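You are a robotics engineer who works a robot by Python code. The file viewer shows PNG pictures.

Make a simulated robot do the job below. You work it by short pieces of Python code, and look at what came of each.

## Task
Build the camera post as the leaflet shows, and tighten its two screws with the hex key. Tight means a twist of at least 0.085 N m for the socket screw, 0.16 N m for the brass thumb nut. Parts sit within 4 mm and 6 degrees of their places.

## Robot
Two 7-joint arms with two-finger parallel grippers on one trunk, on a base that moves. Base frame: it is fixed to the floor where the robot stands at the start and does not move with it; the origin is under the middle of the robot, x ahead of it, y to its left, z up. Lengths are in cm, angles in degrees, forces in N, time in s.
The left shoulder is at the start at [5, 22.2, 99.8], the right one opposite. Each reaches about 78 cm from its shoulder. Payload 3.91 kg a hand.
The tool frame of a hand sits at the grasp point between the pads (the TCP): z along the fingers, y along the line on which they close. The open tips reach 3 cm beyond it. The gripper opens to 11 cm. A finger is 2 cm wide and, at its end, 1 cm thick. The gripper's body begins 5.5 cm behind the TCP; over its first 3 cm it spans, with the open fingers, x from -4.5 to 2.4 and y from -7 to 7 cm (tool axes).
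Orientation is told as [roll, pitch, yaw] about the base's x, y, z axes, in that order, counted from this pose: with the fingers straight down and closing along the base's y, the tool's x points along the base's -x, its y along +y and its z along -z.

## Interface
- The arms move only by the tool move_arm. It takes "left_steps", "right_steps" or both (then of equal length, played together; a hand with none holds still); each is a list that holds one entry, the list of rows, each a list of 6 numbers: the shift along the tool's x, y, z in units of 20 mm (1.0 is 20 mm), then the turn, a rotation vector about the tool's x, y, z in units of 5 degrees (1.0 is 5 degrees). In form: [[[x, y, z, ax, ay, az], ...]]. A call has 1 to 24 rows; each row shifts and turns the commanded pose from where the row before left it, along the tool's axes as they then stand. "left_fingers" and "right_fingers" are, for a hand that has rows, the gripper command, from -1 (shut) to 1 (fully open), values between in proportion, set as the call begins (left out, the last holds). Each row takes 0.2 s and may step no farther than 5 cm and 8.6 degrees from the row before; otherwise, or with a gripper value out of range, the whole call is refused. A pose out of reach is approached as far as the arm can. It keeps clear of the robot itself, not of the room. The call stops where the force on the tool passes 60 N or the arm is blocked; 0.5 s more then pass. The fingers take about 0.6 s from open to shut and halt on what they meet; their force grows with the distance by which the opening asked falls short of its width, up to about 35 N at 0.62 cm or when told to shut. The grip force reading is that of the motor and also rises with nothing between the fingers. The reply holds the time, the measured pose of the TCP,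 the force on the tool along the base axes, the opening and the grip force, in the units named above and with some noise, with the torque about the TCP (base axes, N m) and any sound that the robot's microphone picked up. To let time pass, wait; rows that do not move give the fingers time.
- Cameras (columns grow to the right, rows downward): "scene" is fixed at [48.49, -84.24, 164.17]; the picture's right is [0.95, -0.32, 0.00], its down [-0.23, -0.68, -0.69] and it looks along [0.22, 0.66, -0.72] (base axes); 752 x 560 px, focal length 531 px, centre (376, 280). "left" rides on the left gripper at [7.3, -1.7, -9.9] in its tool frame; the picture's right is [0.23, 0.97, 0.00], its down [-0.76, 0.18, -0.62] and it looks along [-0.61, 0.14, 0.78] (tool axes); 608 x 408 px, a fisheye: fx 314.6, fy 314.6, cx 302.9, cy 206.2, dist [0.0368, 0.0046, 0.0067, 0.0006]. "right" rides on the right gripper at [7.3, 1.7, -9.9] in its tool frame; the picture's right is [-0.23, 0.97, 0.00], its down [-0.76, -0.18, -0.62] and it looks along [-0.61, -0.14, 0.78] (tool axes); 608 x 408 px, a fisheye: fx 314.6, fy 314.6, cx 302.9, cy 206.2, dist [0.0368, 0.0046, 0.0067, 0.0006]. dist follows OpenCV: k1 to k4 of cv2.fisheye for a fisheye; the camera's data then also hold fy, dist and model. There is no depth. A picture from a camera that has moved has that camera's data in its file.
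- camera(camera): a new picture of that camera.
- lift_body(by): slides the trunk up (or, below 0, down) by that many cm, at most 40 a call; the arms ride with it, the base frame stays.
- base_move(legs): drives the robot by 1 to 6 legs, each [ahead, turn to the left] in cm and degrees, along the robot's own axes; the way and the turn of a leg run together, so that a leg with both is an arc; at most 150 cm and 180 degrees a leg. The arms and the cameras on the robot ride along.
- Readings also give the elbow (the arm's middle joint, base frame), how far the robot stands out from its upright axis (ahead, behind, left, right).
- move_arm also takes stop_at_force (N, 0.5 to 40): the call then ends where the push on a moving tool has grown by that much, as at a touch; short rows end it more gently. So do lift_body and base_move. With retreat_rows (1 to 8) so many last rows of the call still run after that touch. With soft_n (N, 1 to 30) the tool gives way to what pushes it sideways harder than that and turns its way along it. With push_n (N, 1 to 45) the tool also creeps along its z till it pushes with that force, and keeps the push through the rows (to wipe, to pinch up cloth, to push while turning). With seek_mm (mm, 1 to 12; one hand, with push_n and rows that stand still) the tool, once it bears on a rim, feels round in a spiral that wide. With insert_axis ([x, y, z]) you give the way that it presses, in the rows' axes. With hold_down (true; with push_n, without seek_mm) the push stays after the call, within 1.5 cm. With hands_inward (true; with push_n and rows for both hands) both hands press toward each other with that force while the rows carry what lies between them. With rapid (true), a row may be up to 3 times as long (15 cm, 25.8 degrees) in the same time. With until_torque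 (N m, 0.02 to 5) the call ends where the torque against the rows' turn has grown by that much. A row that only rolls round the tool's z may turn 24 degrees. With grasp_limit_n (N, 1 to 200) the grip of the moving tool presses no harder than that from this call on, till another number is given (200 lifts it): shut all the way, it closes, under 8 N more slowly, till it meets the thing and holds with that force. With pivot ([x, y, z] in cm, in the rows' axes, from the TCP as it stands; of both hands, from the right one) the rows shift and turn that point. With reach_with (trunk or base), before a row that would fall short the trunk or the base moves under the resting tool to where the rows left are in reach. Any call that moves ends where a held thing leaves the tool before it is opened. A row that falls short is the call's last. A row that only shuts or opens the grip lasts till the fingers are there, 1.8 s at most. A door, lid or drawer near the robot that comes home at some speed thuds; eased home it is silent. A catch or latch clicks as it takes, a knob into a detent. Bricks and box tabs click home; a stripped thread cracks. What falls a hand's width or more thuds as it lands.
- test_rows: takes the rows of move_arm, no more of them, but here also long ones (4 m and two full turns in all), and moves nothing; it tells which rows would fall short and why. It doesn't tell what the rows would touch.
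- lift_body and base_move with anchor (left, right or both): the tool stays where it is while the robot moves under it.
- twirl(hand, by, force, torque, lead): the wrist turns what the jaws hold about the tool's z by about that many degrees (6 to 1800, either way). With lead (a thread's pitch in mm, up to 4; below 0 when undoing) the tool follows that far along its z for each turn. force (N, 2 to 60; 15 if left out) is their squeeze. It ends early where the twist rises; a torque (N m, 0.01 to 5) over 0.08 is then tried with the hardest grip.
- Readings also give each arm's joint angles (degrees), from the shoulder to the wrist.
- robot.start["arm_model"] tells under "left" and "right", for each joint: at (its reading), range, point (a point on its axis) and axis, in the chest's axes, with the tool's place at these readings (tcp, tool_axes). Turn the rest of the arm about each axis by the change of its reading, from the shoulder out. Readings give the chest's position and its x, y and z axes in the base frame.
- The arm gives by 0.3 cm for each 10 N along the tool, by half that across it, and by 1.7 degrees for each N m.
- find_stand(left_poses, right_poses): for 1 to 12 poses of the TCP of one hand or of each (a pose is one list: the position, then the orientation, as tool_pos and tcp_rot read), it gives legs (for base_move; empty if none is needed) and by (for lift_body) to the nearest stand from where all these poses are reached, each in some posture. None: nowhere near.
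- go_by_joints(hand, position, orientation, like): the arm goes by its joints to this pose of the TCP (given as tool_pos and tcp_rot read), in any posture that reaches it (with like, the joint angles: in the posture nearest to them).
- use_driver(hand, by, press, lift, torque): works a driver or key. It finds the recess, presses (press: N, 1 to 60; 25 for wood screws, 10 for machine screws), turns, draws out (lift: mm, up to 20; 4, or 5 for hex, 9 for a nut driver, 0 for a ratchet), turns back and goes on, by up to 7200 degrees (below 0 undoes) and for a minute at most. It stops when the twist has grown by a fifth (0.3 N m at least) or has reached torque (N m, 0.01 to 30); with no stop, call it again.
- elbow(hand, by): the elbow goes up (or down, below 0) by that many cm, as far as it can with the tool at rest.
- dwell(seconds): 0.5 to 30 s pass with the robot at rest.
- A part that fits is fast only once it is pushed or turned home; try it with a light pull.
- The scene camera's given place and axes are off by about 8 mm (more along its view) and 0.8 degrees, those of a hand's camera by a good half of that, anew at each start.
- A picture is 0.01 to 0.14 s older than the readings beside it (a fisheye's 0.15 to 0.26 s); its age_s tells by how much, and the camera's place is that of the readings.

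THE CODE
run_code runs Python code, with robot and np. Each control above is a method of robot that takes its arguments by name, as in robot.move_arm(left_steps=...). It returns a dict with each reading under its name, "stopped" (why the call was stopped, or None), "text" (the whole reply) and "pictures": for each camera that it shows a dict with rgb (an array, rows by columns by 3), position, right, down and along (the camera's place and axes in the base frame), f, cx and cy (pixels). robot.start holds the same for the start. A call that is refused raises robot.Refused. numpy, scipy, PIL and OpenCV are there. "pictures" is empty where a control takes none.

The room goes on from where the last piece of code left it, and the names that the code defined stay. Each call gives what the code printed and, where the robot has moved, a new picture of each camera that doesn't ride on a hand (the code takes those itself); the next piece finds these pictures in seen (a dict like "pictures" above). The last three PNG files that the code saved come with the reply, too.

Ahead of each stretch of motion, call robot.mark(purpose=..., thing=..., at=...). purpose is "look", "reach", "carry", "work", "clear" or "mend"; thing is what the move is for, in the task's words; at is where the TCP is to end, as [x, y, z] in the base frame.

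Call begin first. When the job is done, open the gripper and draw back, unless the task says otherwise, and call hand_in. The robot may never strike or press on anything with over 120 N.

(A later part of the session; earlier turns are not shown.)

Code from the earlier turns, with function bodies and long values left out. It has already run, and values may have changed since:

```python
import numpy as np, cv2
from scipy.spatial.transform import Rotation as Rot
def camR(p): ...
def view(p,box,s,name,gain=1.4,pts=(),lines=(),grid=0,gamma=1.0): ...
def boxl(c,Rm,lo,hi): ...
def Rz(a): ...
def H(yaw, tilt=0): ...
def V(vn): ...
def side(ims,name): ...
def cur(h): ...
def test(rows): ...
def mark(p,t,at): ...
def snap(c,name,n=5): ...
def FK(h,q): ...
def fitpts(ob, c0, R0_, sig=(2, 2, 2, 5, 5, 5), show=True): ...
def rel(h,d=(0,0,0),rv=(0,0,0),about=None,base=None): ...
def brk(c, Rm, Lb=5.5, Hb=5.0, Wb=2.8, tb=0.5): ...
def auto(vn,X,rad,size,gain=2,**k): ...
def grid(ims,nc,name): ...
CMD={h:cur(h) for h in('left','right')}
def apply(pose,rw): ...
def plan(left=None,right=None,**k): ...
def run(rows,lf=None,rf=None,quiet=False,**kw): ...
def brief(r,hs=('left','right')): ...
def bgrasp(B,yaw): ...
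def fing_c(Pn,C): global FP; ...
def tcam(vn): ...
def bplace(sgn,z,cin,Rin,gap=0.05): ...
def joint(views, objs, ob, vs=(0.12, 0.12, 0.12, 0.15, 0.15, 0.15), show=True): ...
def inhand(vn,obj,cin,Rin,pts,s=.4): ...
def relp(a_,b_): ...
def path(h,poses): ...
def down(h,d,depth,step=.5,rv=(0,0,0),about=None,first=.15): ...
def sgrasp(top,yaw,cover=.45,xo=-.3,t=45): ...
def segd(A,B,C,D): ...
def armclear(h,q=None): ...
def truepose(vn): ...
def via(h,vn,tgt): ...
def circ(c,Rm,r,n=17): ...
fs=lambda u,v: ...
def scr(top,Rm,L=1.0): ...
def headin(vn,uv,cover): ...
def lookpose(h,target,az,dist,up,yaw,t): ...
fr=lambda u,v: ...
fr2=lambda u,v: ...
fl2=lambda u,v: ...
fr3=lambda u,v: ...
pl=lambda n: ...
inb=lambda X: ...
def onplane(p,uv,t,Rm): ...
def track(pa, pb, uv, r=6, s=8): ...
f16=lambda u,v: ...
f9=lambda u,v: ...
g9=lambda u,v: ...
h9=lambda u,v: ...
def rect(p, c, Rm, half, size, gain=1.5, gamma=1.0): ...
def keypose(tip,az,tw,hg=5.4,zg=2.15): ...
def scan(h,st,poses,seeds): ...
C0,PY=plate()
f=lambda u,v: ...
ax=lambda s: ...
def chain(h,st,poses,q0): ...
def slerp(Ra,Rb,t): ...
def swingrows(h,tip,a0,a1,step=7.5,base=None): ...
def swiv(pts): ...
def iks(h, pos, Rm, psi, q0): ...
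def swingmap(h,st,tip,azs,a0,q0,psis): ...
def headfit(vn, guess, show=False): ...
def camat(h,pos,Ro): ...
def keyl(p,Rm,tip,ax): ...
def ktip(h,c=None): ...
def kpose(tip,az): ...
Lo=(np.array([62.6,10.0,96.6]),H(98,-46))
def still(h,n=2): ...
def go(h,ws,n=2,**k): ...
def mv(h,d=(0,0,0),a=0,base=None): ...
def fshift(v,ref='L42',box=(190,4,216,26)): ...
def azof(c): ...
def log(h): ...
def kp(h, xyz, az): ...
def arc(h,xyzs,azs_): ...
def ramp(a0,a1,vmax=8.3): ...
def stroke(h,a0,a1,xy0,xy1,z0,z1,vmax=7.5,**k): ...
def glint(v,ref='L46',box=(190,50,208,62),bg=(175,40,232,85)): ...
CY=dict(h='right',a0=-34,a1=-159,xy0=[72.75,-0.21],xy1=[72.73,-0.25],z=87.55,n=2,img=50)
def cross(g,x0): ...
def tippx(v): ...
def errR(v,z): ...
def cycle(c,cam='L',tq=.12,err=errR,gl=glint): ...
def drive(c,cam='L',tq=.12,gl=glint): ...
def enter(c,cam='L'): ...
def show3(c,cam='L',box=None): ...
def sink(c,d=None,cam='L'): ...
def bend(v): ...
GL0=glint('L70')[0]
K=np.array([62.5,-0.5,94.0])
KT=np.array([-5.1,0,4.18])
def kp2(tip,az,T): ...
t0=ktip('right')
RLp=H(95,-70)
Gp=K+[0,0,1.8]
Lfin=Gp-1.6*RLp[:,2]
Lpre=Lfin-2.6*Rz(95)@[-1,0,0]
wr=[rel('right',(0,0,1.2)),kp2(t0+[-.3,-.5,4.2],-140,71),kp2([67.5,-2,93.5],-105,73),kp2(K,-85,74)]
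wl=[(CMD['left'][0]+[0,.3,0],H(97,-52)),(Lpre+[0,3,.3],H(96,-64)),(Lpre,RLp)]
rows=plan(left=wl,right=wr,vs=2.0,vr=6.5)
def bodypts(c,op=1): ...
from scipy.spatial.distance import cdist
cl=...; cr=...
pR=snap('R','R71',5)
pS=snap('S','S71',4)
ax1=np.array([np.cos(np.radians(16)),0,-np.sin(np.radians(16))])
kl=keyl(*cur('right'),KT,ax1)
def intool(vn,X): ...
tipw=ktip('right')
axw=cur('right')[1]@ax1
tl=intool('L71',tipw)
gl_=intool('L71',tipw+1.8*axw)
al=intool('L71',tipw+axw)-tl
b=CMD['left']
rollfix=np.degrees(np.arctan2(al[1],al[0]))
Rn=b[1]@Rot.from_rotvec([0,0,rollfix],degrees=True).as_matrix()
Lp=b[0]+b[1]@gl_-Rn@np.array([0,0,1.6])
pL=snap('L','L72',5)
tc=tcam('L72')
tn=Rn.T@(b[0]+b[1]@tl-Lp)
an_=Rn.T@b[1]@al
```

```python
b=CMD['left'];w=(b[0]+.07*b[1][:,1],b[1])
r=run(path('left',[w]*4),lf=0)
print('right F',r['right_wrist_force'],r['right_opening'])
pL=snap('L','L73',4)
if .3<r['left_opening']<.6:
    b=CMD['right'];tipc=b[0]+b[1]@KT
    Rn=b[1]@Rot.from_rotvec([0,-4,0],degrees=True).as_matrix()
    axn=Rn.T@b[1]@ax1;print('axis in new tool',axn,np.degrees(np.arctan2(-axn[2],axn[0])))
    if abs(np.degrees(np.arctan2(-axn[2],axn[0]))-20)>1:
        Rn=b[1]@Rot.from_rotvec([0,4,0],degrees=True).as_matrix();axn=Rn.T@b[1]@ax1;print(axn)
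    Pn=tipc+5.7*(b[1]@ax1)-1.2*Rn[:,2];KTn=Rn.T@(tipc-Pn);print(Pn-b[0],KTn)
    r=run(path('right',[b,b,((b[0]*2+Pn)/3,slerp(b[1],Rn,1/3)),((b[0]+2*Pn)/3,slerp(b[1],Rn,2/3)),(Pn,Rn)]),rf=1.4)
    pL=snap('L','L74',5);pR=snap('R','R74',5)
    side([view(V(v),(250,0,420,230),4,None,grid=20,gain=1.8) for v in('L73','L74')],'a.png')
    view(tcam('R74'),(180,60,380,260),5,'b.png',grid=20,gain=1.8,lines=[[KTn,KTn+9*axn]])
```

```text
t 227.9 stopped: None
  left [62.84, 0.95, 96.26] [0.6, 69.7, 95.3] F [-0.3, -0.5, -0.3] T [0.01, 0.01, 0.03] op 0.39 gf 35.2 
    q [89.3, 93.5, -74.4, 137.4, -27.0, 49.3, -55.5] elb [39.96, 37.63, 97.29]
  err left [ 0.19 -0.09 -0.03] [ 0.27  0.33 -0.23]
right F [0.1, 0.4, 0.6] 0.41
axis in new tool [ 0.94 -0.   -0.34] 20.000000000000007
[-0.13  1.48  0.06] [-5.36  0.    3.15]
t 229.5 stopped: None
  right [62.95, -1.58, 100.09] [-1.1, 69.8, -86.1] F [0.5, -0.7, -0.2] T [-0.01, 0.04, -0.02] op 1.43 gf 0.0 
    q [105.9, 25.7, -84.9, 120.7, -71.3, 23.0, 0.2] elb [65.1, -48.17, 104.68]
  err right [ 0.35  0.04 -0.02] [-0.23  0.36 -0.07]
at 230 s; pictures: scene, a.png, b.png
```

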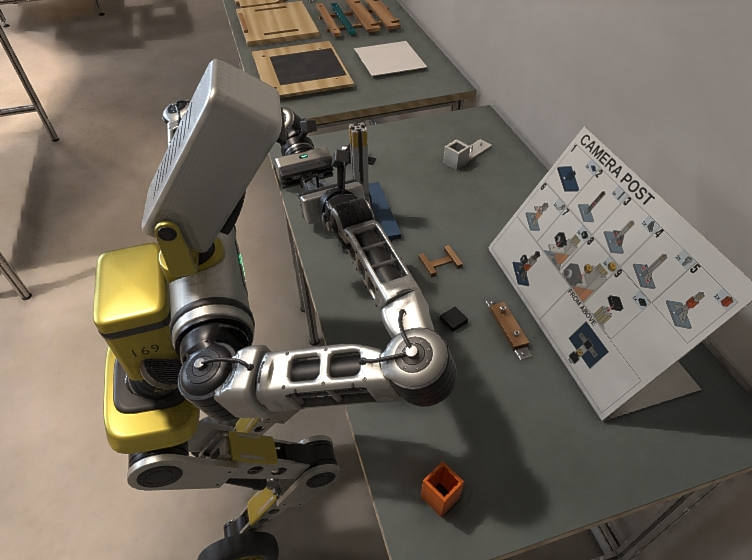

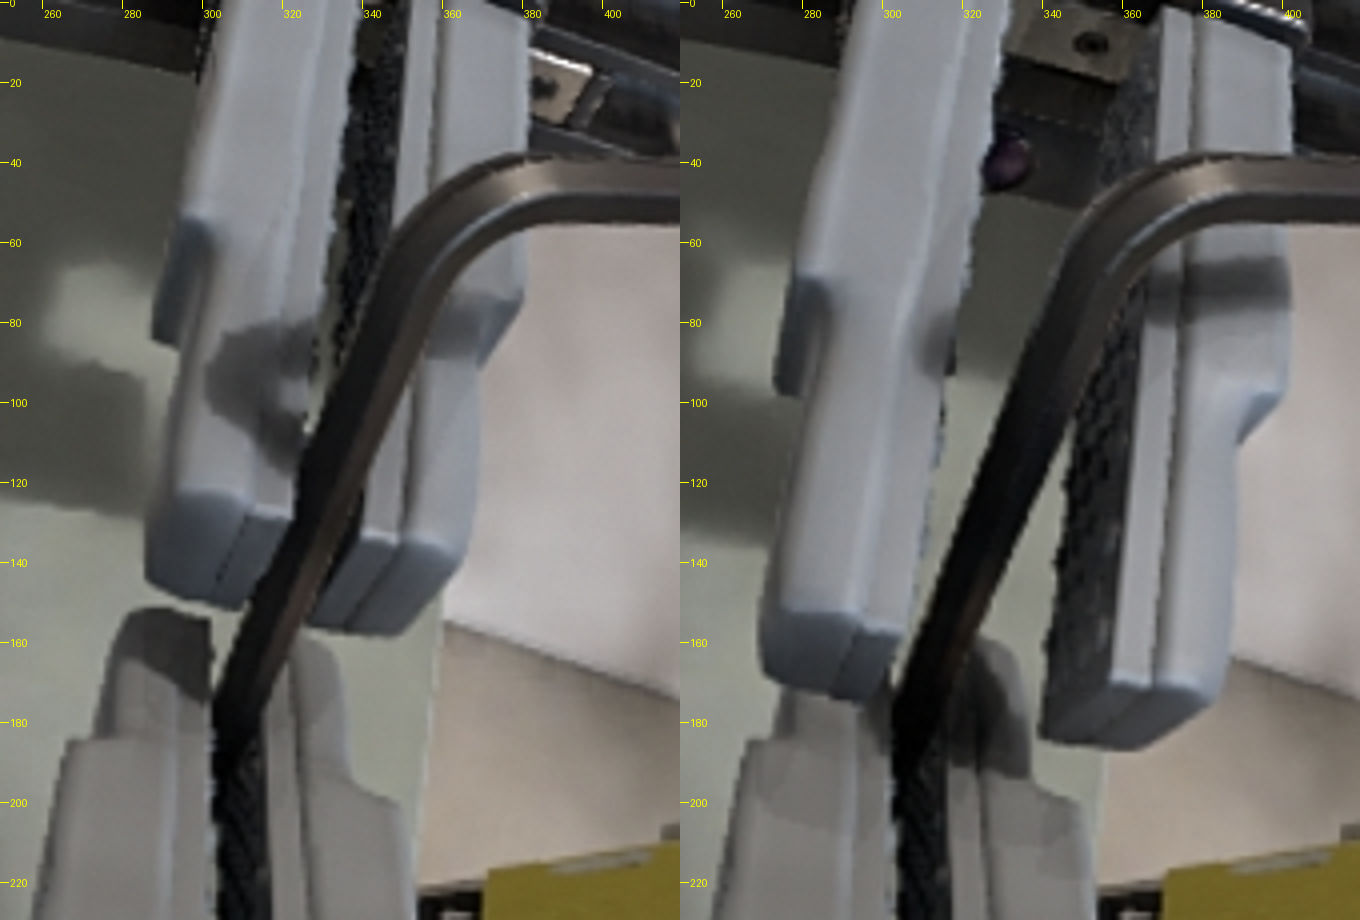

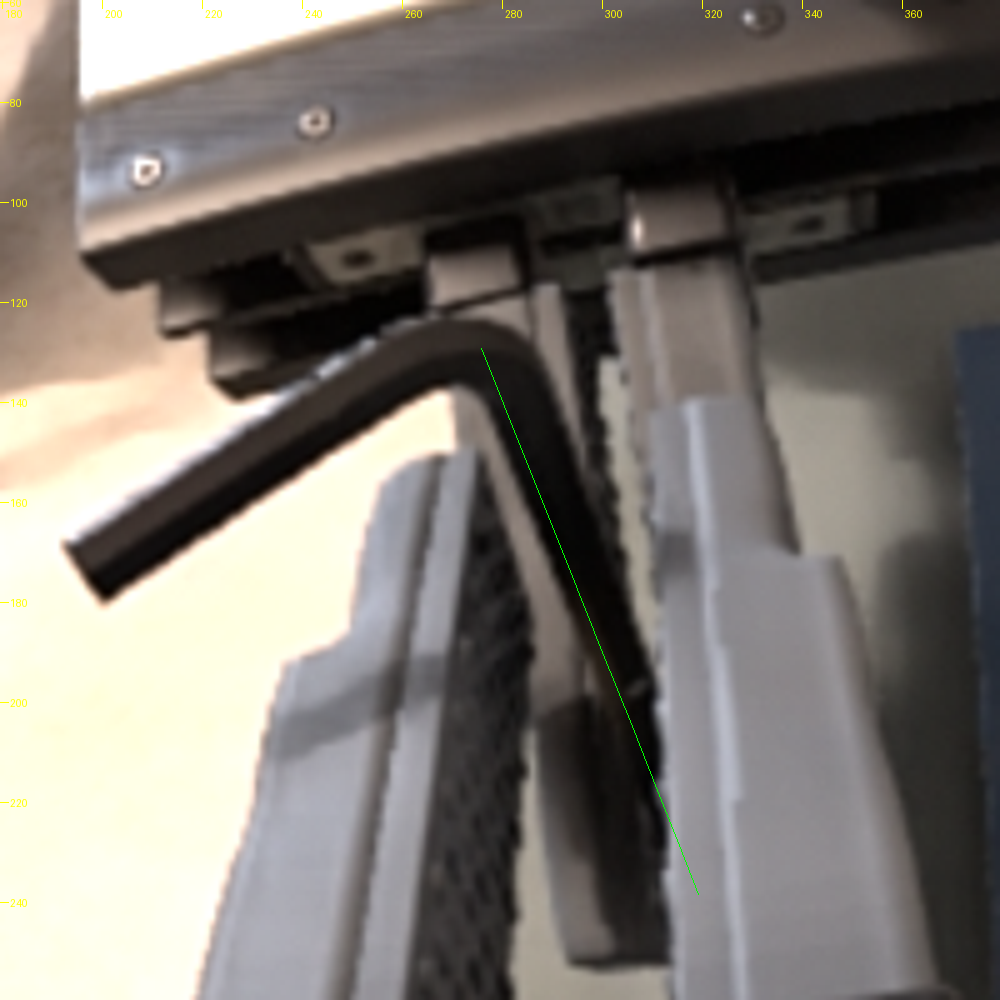

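```python
b=CMD['right'];w=(b[0]+.1*b[1][:,1],b[1])
r=run(path('right',[w]*4),rf=0)
print('left F',r['left_wrist_force'])
if .3<r['right_opening']<.6:
    KT=KTn.copy();ax1=axn.copy()
    b=CMD['left']
    r=run(path('left',[b,b,(b[0]+Rz(95)@[.9,0,0],b[1]),(b[0]+Rz(95)@[2,0,0],b[1]),(b[0]+Rz(95)@[2.7,0,0],b[1])]),lf=1.4)
    pL=snap('L','L75',5);pR=snap('R','R75',5)
    view(pL,(200,0,420,260),4,'a.png',grid=20,gain=1.8,lines=keyl(*cur('right'),KT,ax1)[:1]+[[ktip('right'),ktip('right')+cur('right')[1]@ax1*9]]+boxl(*cur('right'),(-1,-1.2,2.79),(1,1.2,2.8)))
    view(tcam('R75'),(180,60,380,260),5,'b.png',grid=20,gain=1.8,lines=[[KT,KT+9*ax1]])
```

```text
t 230.7 stopped: None
  right [63.0, -1.55, 100.08] [-1.1, 69.7, -86.1] F [0.4, -1.4, -0.1] T [-0.07, 0.0, 0.0] op 0.43 gf 35.4 
    q [105.8, 25.6, -84.8, 120.5, -71.3, 23.2, 0.1] elb [65.37, -48.21, 104.54]
  err right [ 0.3   0.06 -0.03] [-0.33  0.35 -0.07]
left F [-1.5, 2.1, -0.1]
t 232.3 stopped: None
  left [62.26, 3.56, 96.27] [0.8, 69.8, 95.4] F [1.0, 0.3, 0.5] T [0.02, -0.02, 0.0] op 1.42 gf 0.1 
    q [89.2, 98.2, -74.6, 135.2, -23.2, 54.9, -60.5] elb [37.62, 37.54, 97.42]
  err left [-0.15 -0.17 -0.02] [ 0.17  0.39 -0.31]
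at 232 s; pictures: scene, a.png, b.png
```

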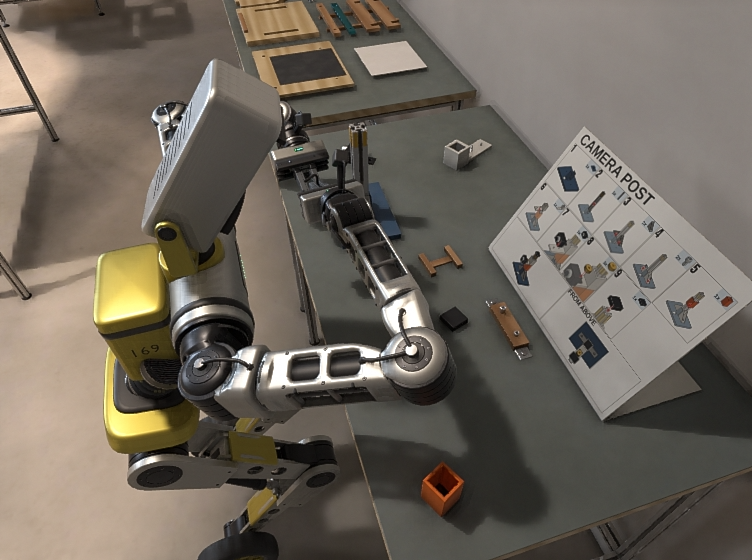

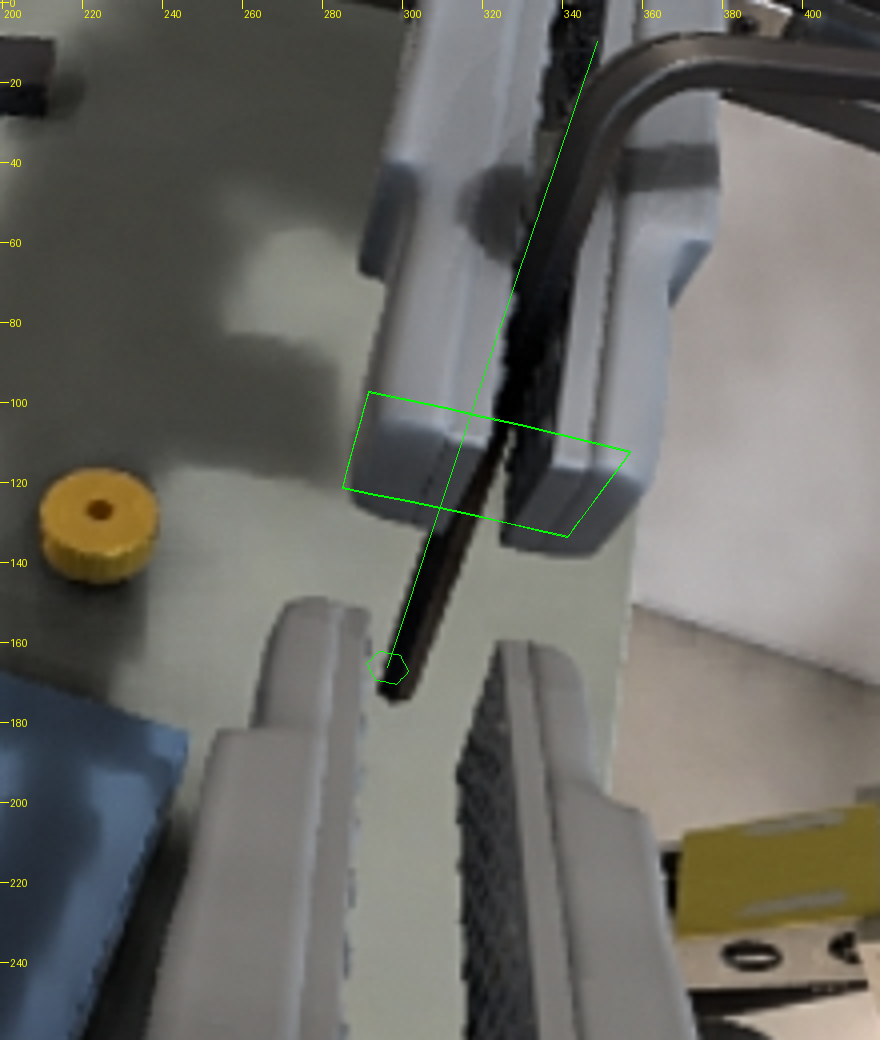

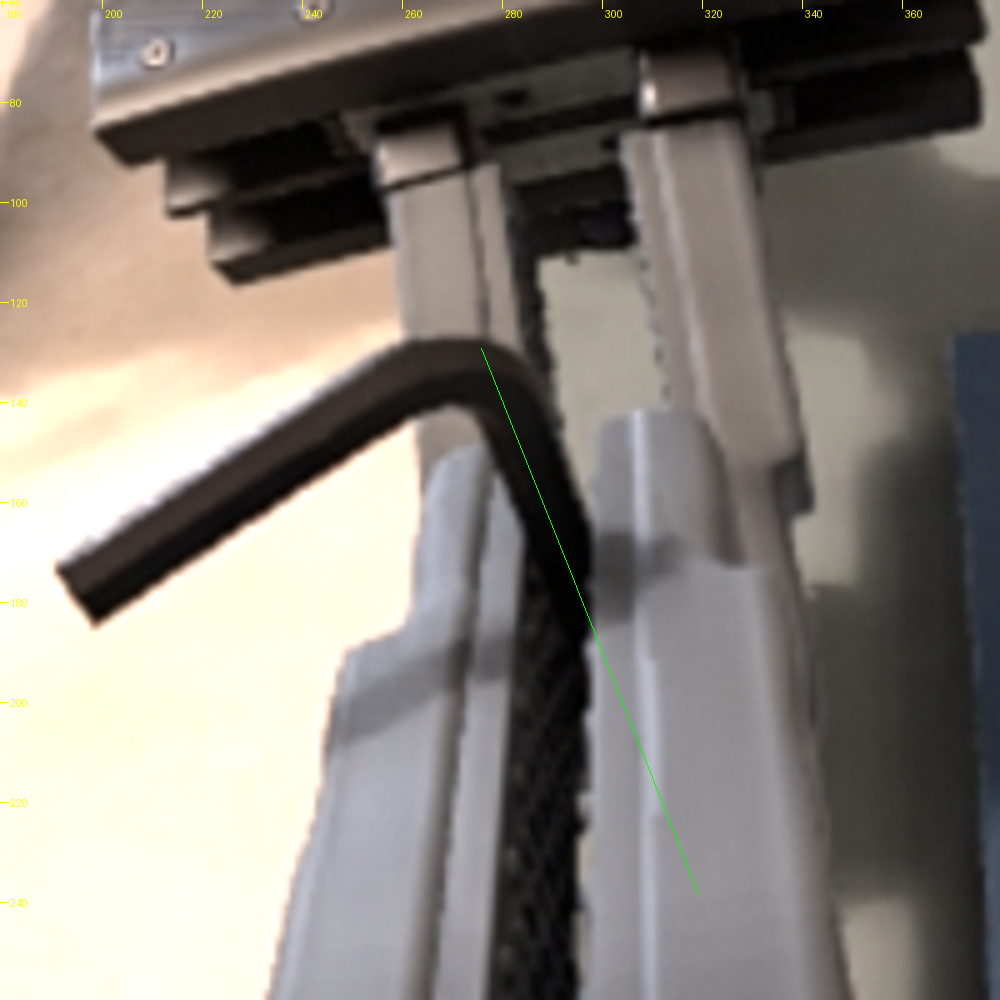

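```python
wr=[kpose([66.5,-1.8,93.8],-70),kpose([71.5,-1.2,92.5],-45),kpose([72.7,-.4,90.3],-35),kpose([72.8,-.25,88.45],-33.5)]
rows=plan(left=[(Lo[0]+[-.3,-2.5,0],H(97,-58)),Lo],right=wr,vs=1.8,vr=6.5)
r=test(rows)
if 'every row' in r['text']:
    mark('carry','hex key to right socket screw',wr[-1][0])
    r=run(rows,lf=.4);print(ktip('right'),ktip('right',CMD['right']))
    pL=snap('L','L76',6);CY['img']=76
    side([view(V(v),(182,26,218,66),18,None,gain=1.8,grid=5) for v in('L47','L76')],'a.png');print(glint('L76'),tippx('L76'))
```

```text
{'left': 11, 'right': 11} every row is in reach
t 235.0 stopped: None
  left [62.63, 10.0, 96.46] [-0.2, 45.9, 97.7] F [0.0, 0.0, -0.1] T [0.0, -0.01, 0.0] op 0.38 gf 0.0 
    q [91.2, 96.1, -61.7, 128.0, -39.4, 78.9, -42.2] elb [38.56, 37.55, 98.08]
  right [73.95, -0.83, 94.49] [-0.6, 70.0, -34.0] F [-0.8, 0.0, -1.3] T [-0.03, -0.01, -0.03] op 0.43 gf 35.2 
    q [85.8, -10.4, -66.3, 39.9, -39.6, 103.6, -81.7] elb [68.03, -29.96, 95.41]
  err left [ 0.03  0.   -0.14] [ 0.12 -0.12 -0.16]
  err right [ 0.22  0.04 -0.07] [-0.12  0.2   0.06]
[73.   -0.23 88.38] [72.8  -0.25 88.45]
(57.7, array([0.52, 2.29], dtype=float32)) (np.float64(199.441975703004), None)
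at 235 s; pictures: scene, a.png
```

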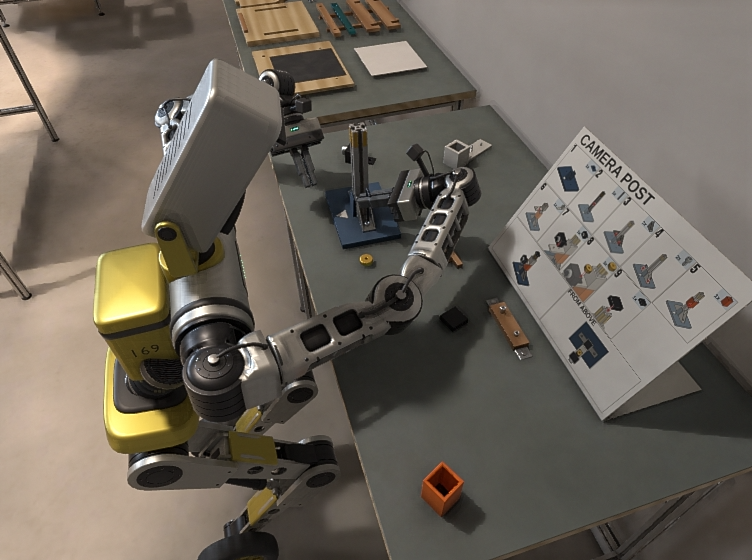

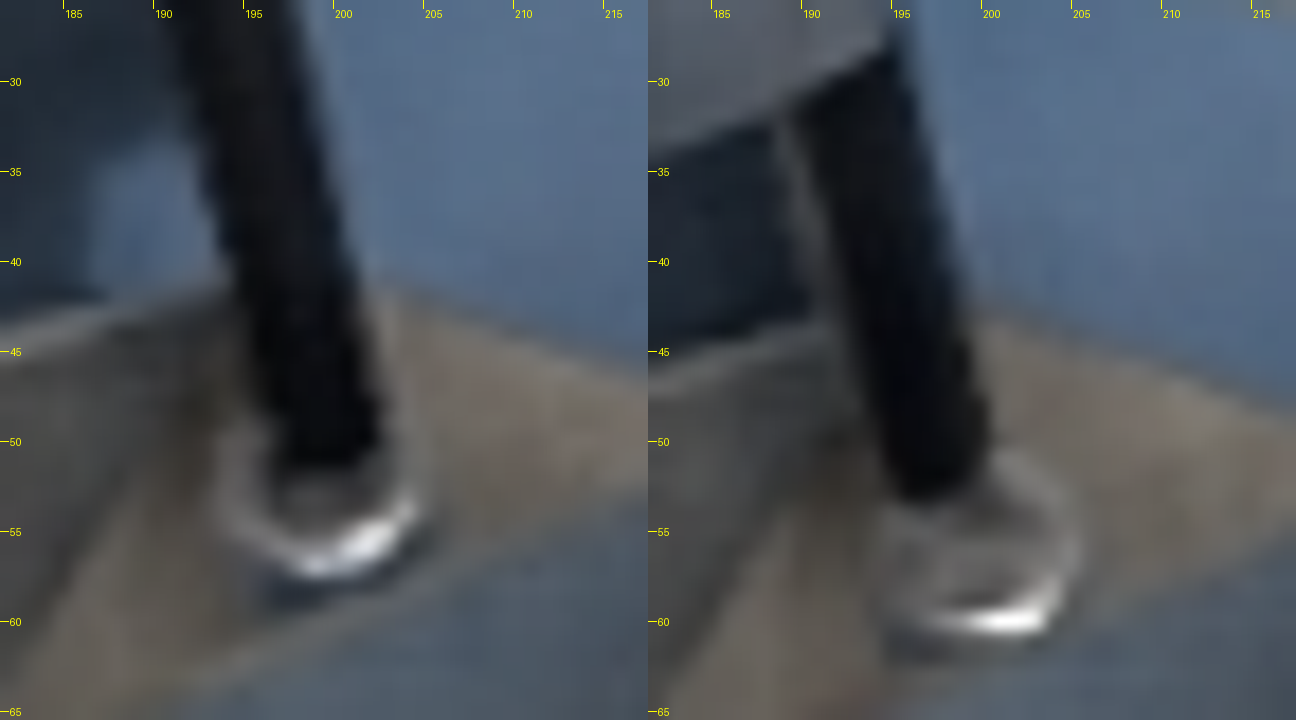

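```python
CY.update(xy0=[72.67,-0.30],xy1=[72.72,-0.24],z=87.33)
x0=CY['xy0'];z=CY['z']
mark('work','right socket screw, hex key',kpose([72.7,-.25,87.45],-35)[0])
r=go('right',arc('right',[x0+[88.25],x0+[88.05],x0+[87.88],x0+[87.75],x0+[87.65]],[-33.5,-33.5,-33.5,-34,-35]),n=2)
pL=snap('L','L77',6);CY['img']=77
BX=(182,32,218,68)
side([view(V(v),BX,20,None,gain=1.8,grid=5) for v in('L76','L77')],'a.png');print(glint('L77'),tippx('L77'))
```

```text
t 236.5 None tip [72.92 -0.4  87.9 ] cmd [72.67 -0.3  87.65] F [0.03, -0.18, 6.85] T [0.01, 0.08, 0.0] op 0.43 elb [67.84, -30.43, 95.25] q [84.9, -9.1, -66.4, 42.3, -39.7, 101.9, -80.7]
(57.72, array([-0.16,  2.31], dtype=float32)) (np.float64(200.76218843573548), None)
at 237 s; pictures: scene, a.png
```

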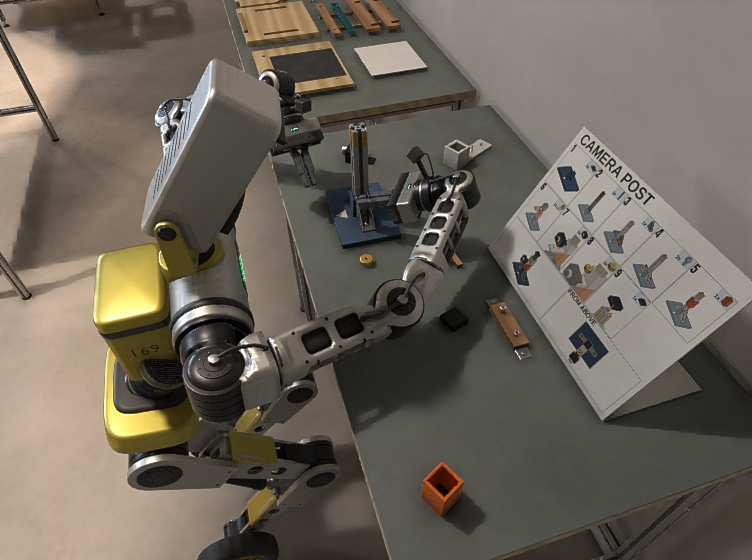

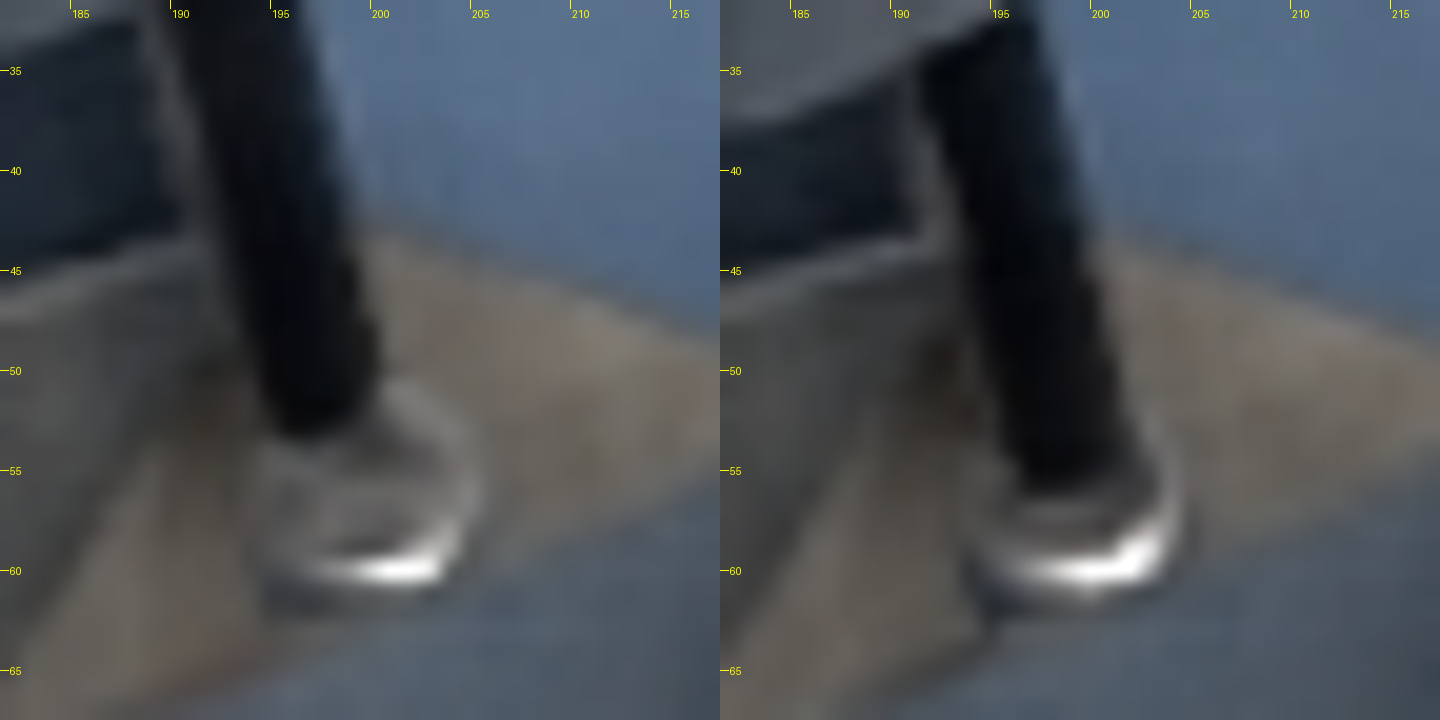

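```python
KT=KT-.15*np.array([.342,0,.94]);x=ktip('right',CMD['right'])[:2];print(x)
d=np.array([-.125,.18])
r=go('right',arc('right',[list(x+.2*d)+[87.77],list(x+.6*d)+[87.78],list(x+d)+[87.75],list(x+d)+[87.68],list(x+d)+[87.62]],[-34.5,-34,-34,-34.5,-35]),n=2)
pL=snap('L','L78',6);CY['img']=78
side([view(V(v),BX,20,None,gain=1.8,grid=5) for v in('L77','L78')],'a.png');print(glint('L78'),tippx('L78'))
```

```text
[72.79 -0.39]
t 238.0 None tip [72.88 -0.21 87.68] cmd [72.67 -0.21 87.62] F [1.26, -0.22, 0.09] T [-0.03, -0.12, 0.0] op 0.43 elb [68.02, -30.86, 95.18] q [84.7, -8.9, -66.7, 43.4, -40.2, 101.1, -80.6]
(57.78, array([0.39, 2.41], dtype=float32)) (np.float64(200.91313134083532), None)
at 238 s; pictures: scene, a.png
```

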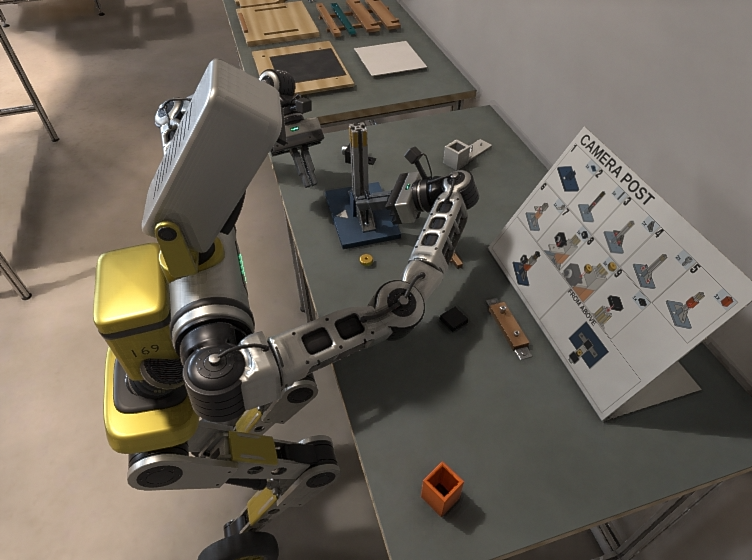

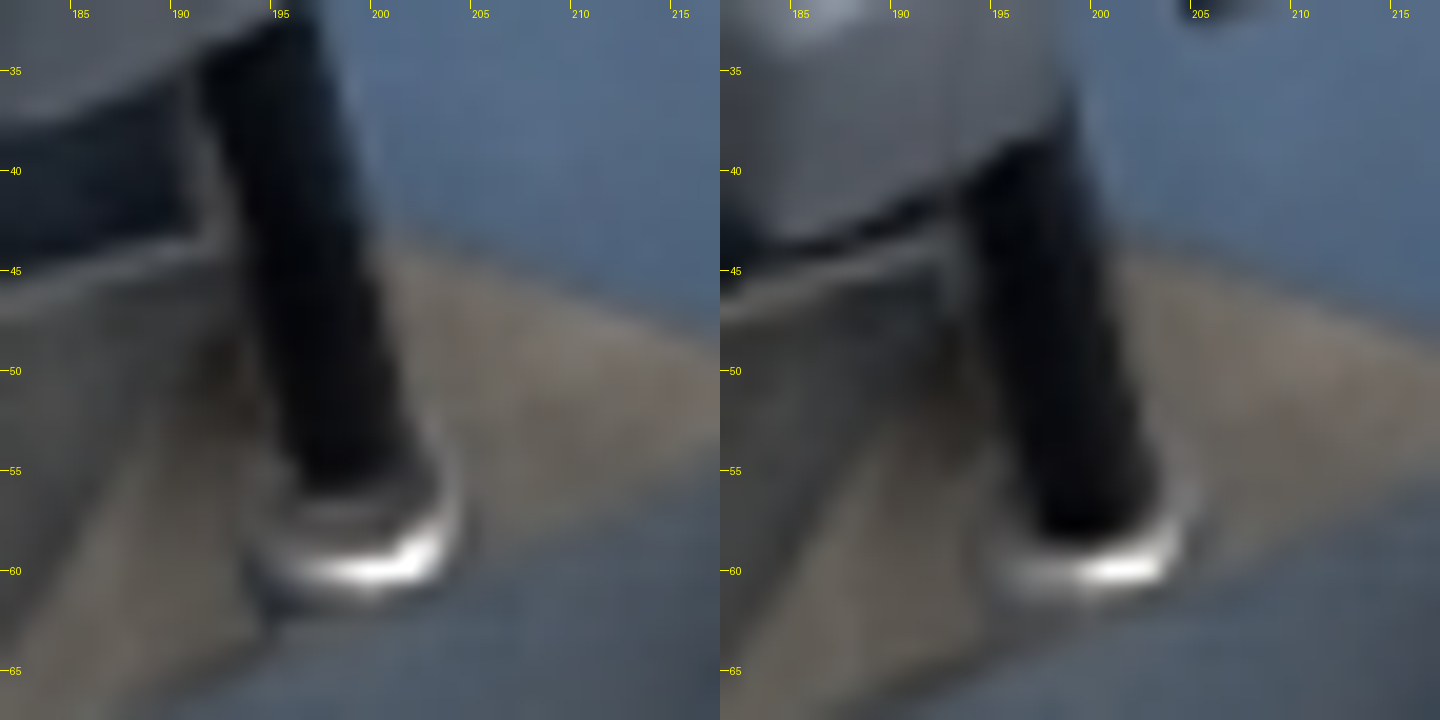

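```python
r=stroke('right',-35,-95,[72.69,-0.21],[72.67,-0.23],87.5,87.42,n=2,until_torque=.12)
if not r['stopped']:
    F=np.array(r['right_mean force']);xm=np.array([72.67,-.23])+.02*F[:2]
    r=stroke('right',-95,-159,xm,xm+.02*F[:2],87.42,87.38,n=2,until_torque=.12)
CY['n']+=1;CY['img']=79;snap('L','L79');snap('R','R79',3);print(glint('L79'),azof(cur('right')))
show3(CY)
side([view(tcam(v),(175,105,325,205),4.6,None,grid=10,gain=2.2) for v in('R75','R79')],'b.png')
```

```text
t 240.5 None tip [72.66 -0.25 87.64] cmd [72.67 -0.23 87.42] F [0.23, -0.44, 5.69] T [0.03, -0.02, 0.02] op 0.43 elb [66.44, -47.5, 100.5] q [98.4, 24.1, -92.7, 109.4, -78.9, 18.1, -3.6]
t 243.2 None tip [72.73 -0.23 87.56] cmd [72.68 -0.25 87.38] F [1.42, 1.56, 4.5] T [0.08, -0.09, 0.01] op 0.43 elb [67.88, -32.65, 101.51] q [98.8, -4.3, -88.4, 117.1, -151.1, 97.3, 96.1]
Traceback (most recent call last):
  File "code139", line 5, in <module>
    CY['n']+=1;CY['img']=79;snap('L','L79');snap('R','R79',3);print(glint('L79'),azof(cur('right')))
                                                                    ~~~~~^^^^^^^
  File "code119", line 6, in glint
    g=V(v)['f32'].astype(float).mean(2)[box[1]:box[3],197:201].mean(1);g=g-g.min();i=g.argmax();y=i+.5*(g[i-1]-g[i+1])/(g[i-1]-2*g[i]+g[i+1])
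                                                                                                               ~^^^^^
IndexError: index 12 is out of bounds for axis 0 with size 12
at 243 s; pictures: scene
```

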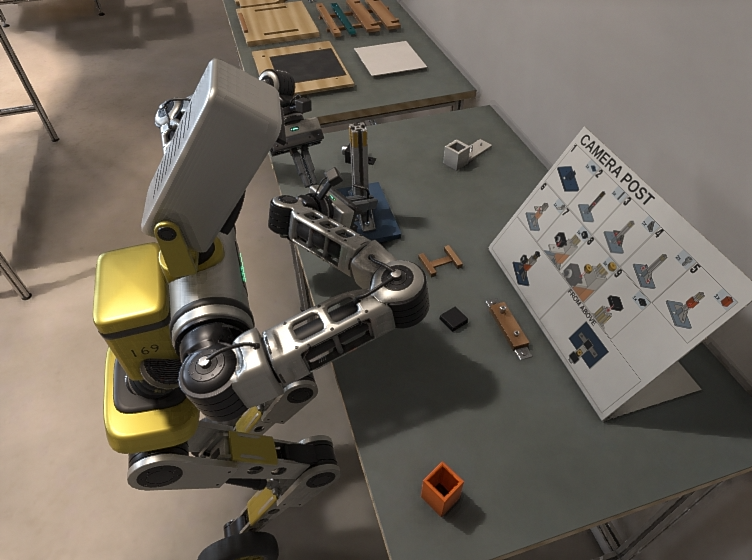

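```python
glint.__defaults__=('L46',(190,50,208,68),(175,40,232,85))
print(glint('L79'),GL0)
CY.update(xy0=[72.75,-0.24],xy1=[72.70,-0.225],z=87.38)
ok=True
for i in range(3):
    ok=ok and (enter(CY) or sink(CY)) and drive(CY)
nm='R%d'%CY['img'];snap('R',nm,3)
show3(CY)
side([view(tcam(v),(175,105,325,205),3.1,None,grid=10,gain=2.2) for v in('R75','R79',nm)],'b.png')
```

```text
(58.46, array([0.26, 2.66], dtype=float32)) 57.59
t 249.1 None tip [72.77 -0.2  87.88] cmd [72.75 -0.24 87.7 ] F [-1.53, -0.36, 2.73] T [-0.03, 0.13, 0.01] op 0.43 elb [66.06, -28.28, 105.27] q [110.5, -13.9, -134.4, 43.1, -151.8, -98.3, 72.5]
not in L80
t 250.1 None tip [72.81 -0.14 87.64] cmd [72.7  -0.25 87.55] F [-1.33, 0.59, 5.61] T [0.12, 0.17, 0.03] op 0.43 elb [66.22, -29.86, 107.25] q [112.6, -11.5, -134.3, 48.7, -151.0, -93.5, 71.7]
still not in L81
at 250 s; pictures: scene, a.png, b.png
```

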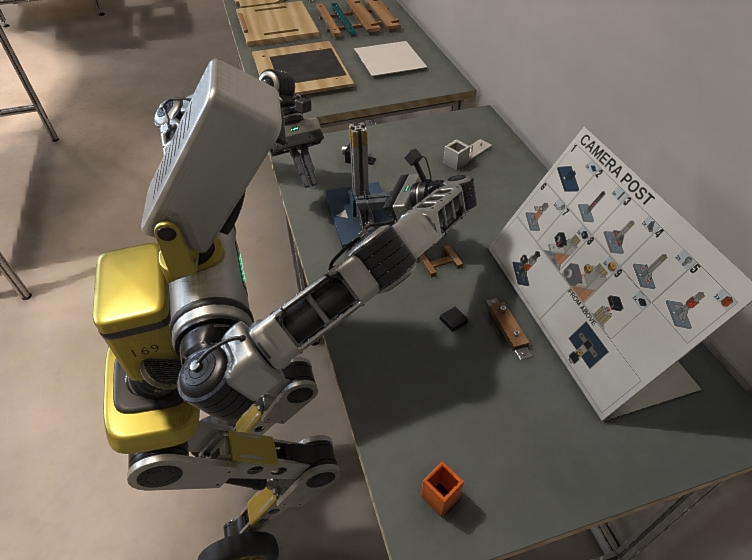

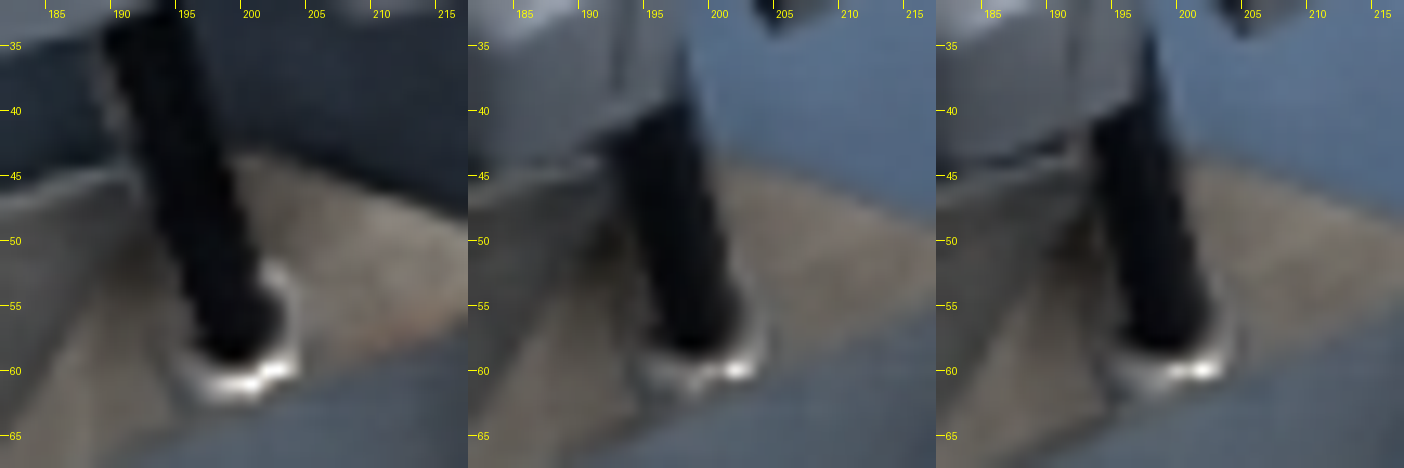

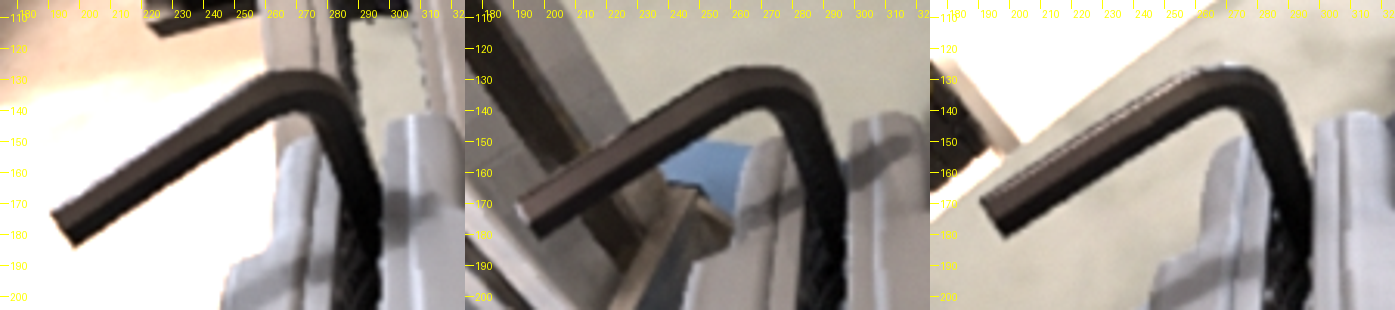

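```python
CY.update(xy0=[72.68,-0.24],z=87.44)
ok=drive(CY)
for i in range(3):
    ok=ok and (enter(CY) or sink(CY)) and drive(CY)
nm='R%d'%CY['img'];snap('R',nm,3)
show3(CY)
side([view(tcam(v),(175,105,325,205),3.1,None,grid=10,gain=2.2) for v in('R75','R79',nm)],'b.png')
```

```text
t 254.2 None tip [72.97 -0.23 87.66] cmd [72.7  -0.23 87.4 ] F [-0.87, 1.12, 4.56] T [0.09, -0.01, 0.03] op 0.43 elb [67.79, -32.84, 102.06] q [99.8, -4.0, -88.8, 117.0, -150.2, 96.5, 97.0]
== stroke 12 L82 z 87.412 [72.68 -0.24] (58.57, array([-0.01,  2.62], dtype=float32))
t 259.9 None tip [72.85 -0.16 88.11] cmd [72.68 -0.24 87.73] F [0.5, 0.35, 4.64] T [0.09, 0.03, -0.01] op 0.43 elb [66.11, -28.84, 105.51] q [110.7, -13.6, -133.3, 42.9, -152.7, -98.4, 72.9]
not in L83
t 261.0 None tip [72.84 -0.15 88.1 ] cmd [72.7  -0.23 87.58] F [-0.11, -0.78, 8.4] T [0.02, 0.04, -0.01] op 0.43 elb [66.13, -29.91, 106.49] q [112.4, -11.4, -133.3, 47.9, -151.8, -94.0, 72.4]
still not in L84
at 261 s; pictures: scene, a.png, b.png
```

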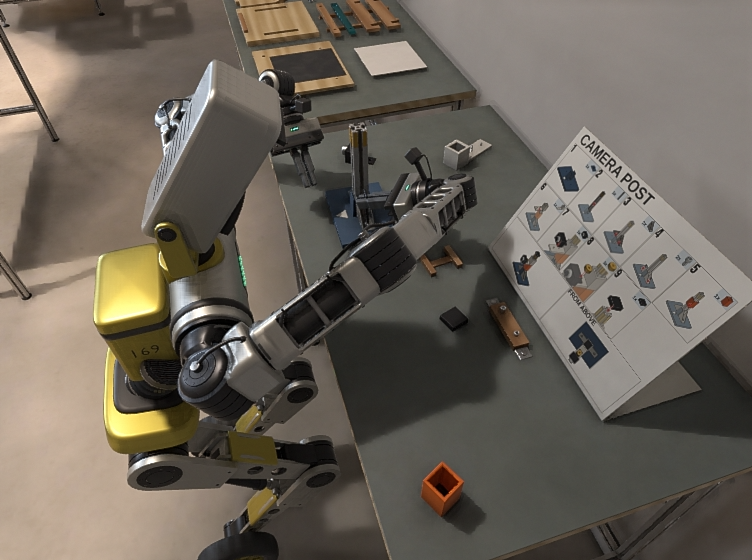

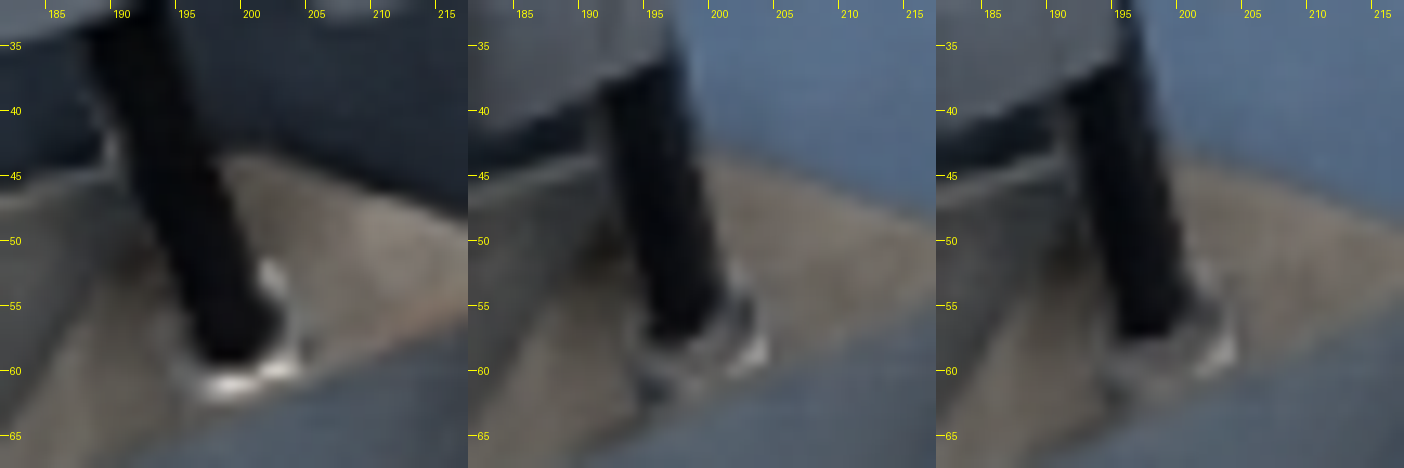

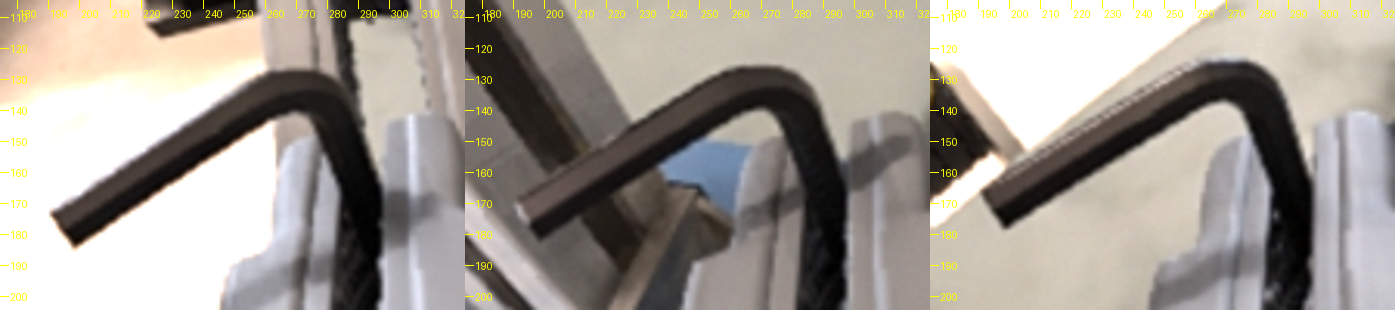

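```python
def slidein(c,d,zs=(.38,.4,.38,.3,.24),cam='L'):
    h=c['h'];z=c['z'];a0=c['a0'];x=ktip(h,CMD[h])[:2];d=np.array(d)
    r=go(h,arc(h,[list(x+u*d)+[z+zz] for u,zz in zip((.2,.6,1,1,1),zs)],[a0-1.5,a0-.5,a0-.5,a0-1,a0-1.5]),n=2)
    c['img']+=1;snap(cam,cam+str(c['img']),5);F=np.array(r[h+'_mean force']);c['xy0']=list(x+d+.015*F[:2]);return F[2]<3
def stroke(h,a0,a1,xy0,xy1,z0,z1,vmax=7.5,rho=None,**k):
    rho=RHO if rho is None else rho
    az_=ramp(a0,a1,vmax);t=(az_-a0)/(a1-a0);w=np.clip(np.minimum(t,1-t)*8,0,1)
    return go(h,arc(h,[list(np.array(xy0)+(np.array(xy1)-xy0)*u+rho*k_*np.array([np.cos(np.radians(a)),np.sin(np.radians(a))]))+[z0+(z1-z0)*u] for u,k_,a in zip(t,w,az_)],az_),**k)
RHO=.1
mark('mend','hex key into right socket screw',cur('right')[0])
ok=slidein(CY,(-.14,.055))
if ok:
    mark('work','right socket screw, hex key',cur('right')[0])
    ok=drive(CY)
nm='R%d'%CY['img'];snap('R',nm,3)
show3(CY)
side([view(tcam(v),(175,105,325,205),3.1,None,grid=10,gain=2.2) for v in('R75','R84',nm)],'b.png')
```

```text
t 262.5 None tip [72.71 -0.12 87.57] cmd [72.56 -0.17 87.65] F [0.38, 0.79, 0.21] T [0.04, 0.0, 0.05] op 0.43 elb [66.09, -28.8, 105.7] q [110.9, -13.2, -133.3, 44.3, -152.8, -97.3, 72.3]
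t 266.6 None tip [72.64 -0.23 87.78] cmd [72.69 -0.22 87.38] F [-3.46, 1.65, 4.17] T [0.13, 0.14, 0.06] op 0.43 elb [67.96, -32.92, 102.69] q [101.4, -4.1, -89.7, 117.2, -149.0, 96.0, 98.5]
== stroke 13 L86 z 87.379 [72.56 -0.16] (58.18, array([-0.32,  2.3 ], dtype=float32))
at 267 s; pictures: scene, a.png, b.png
```

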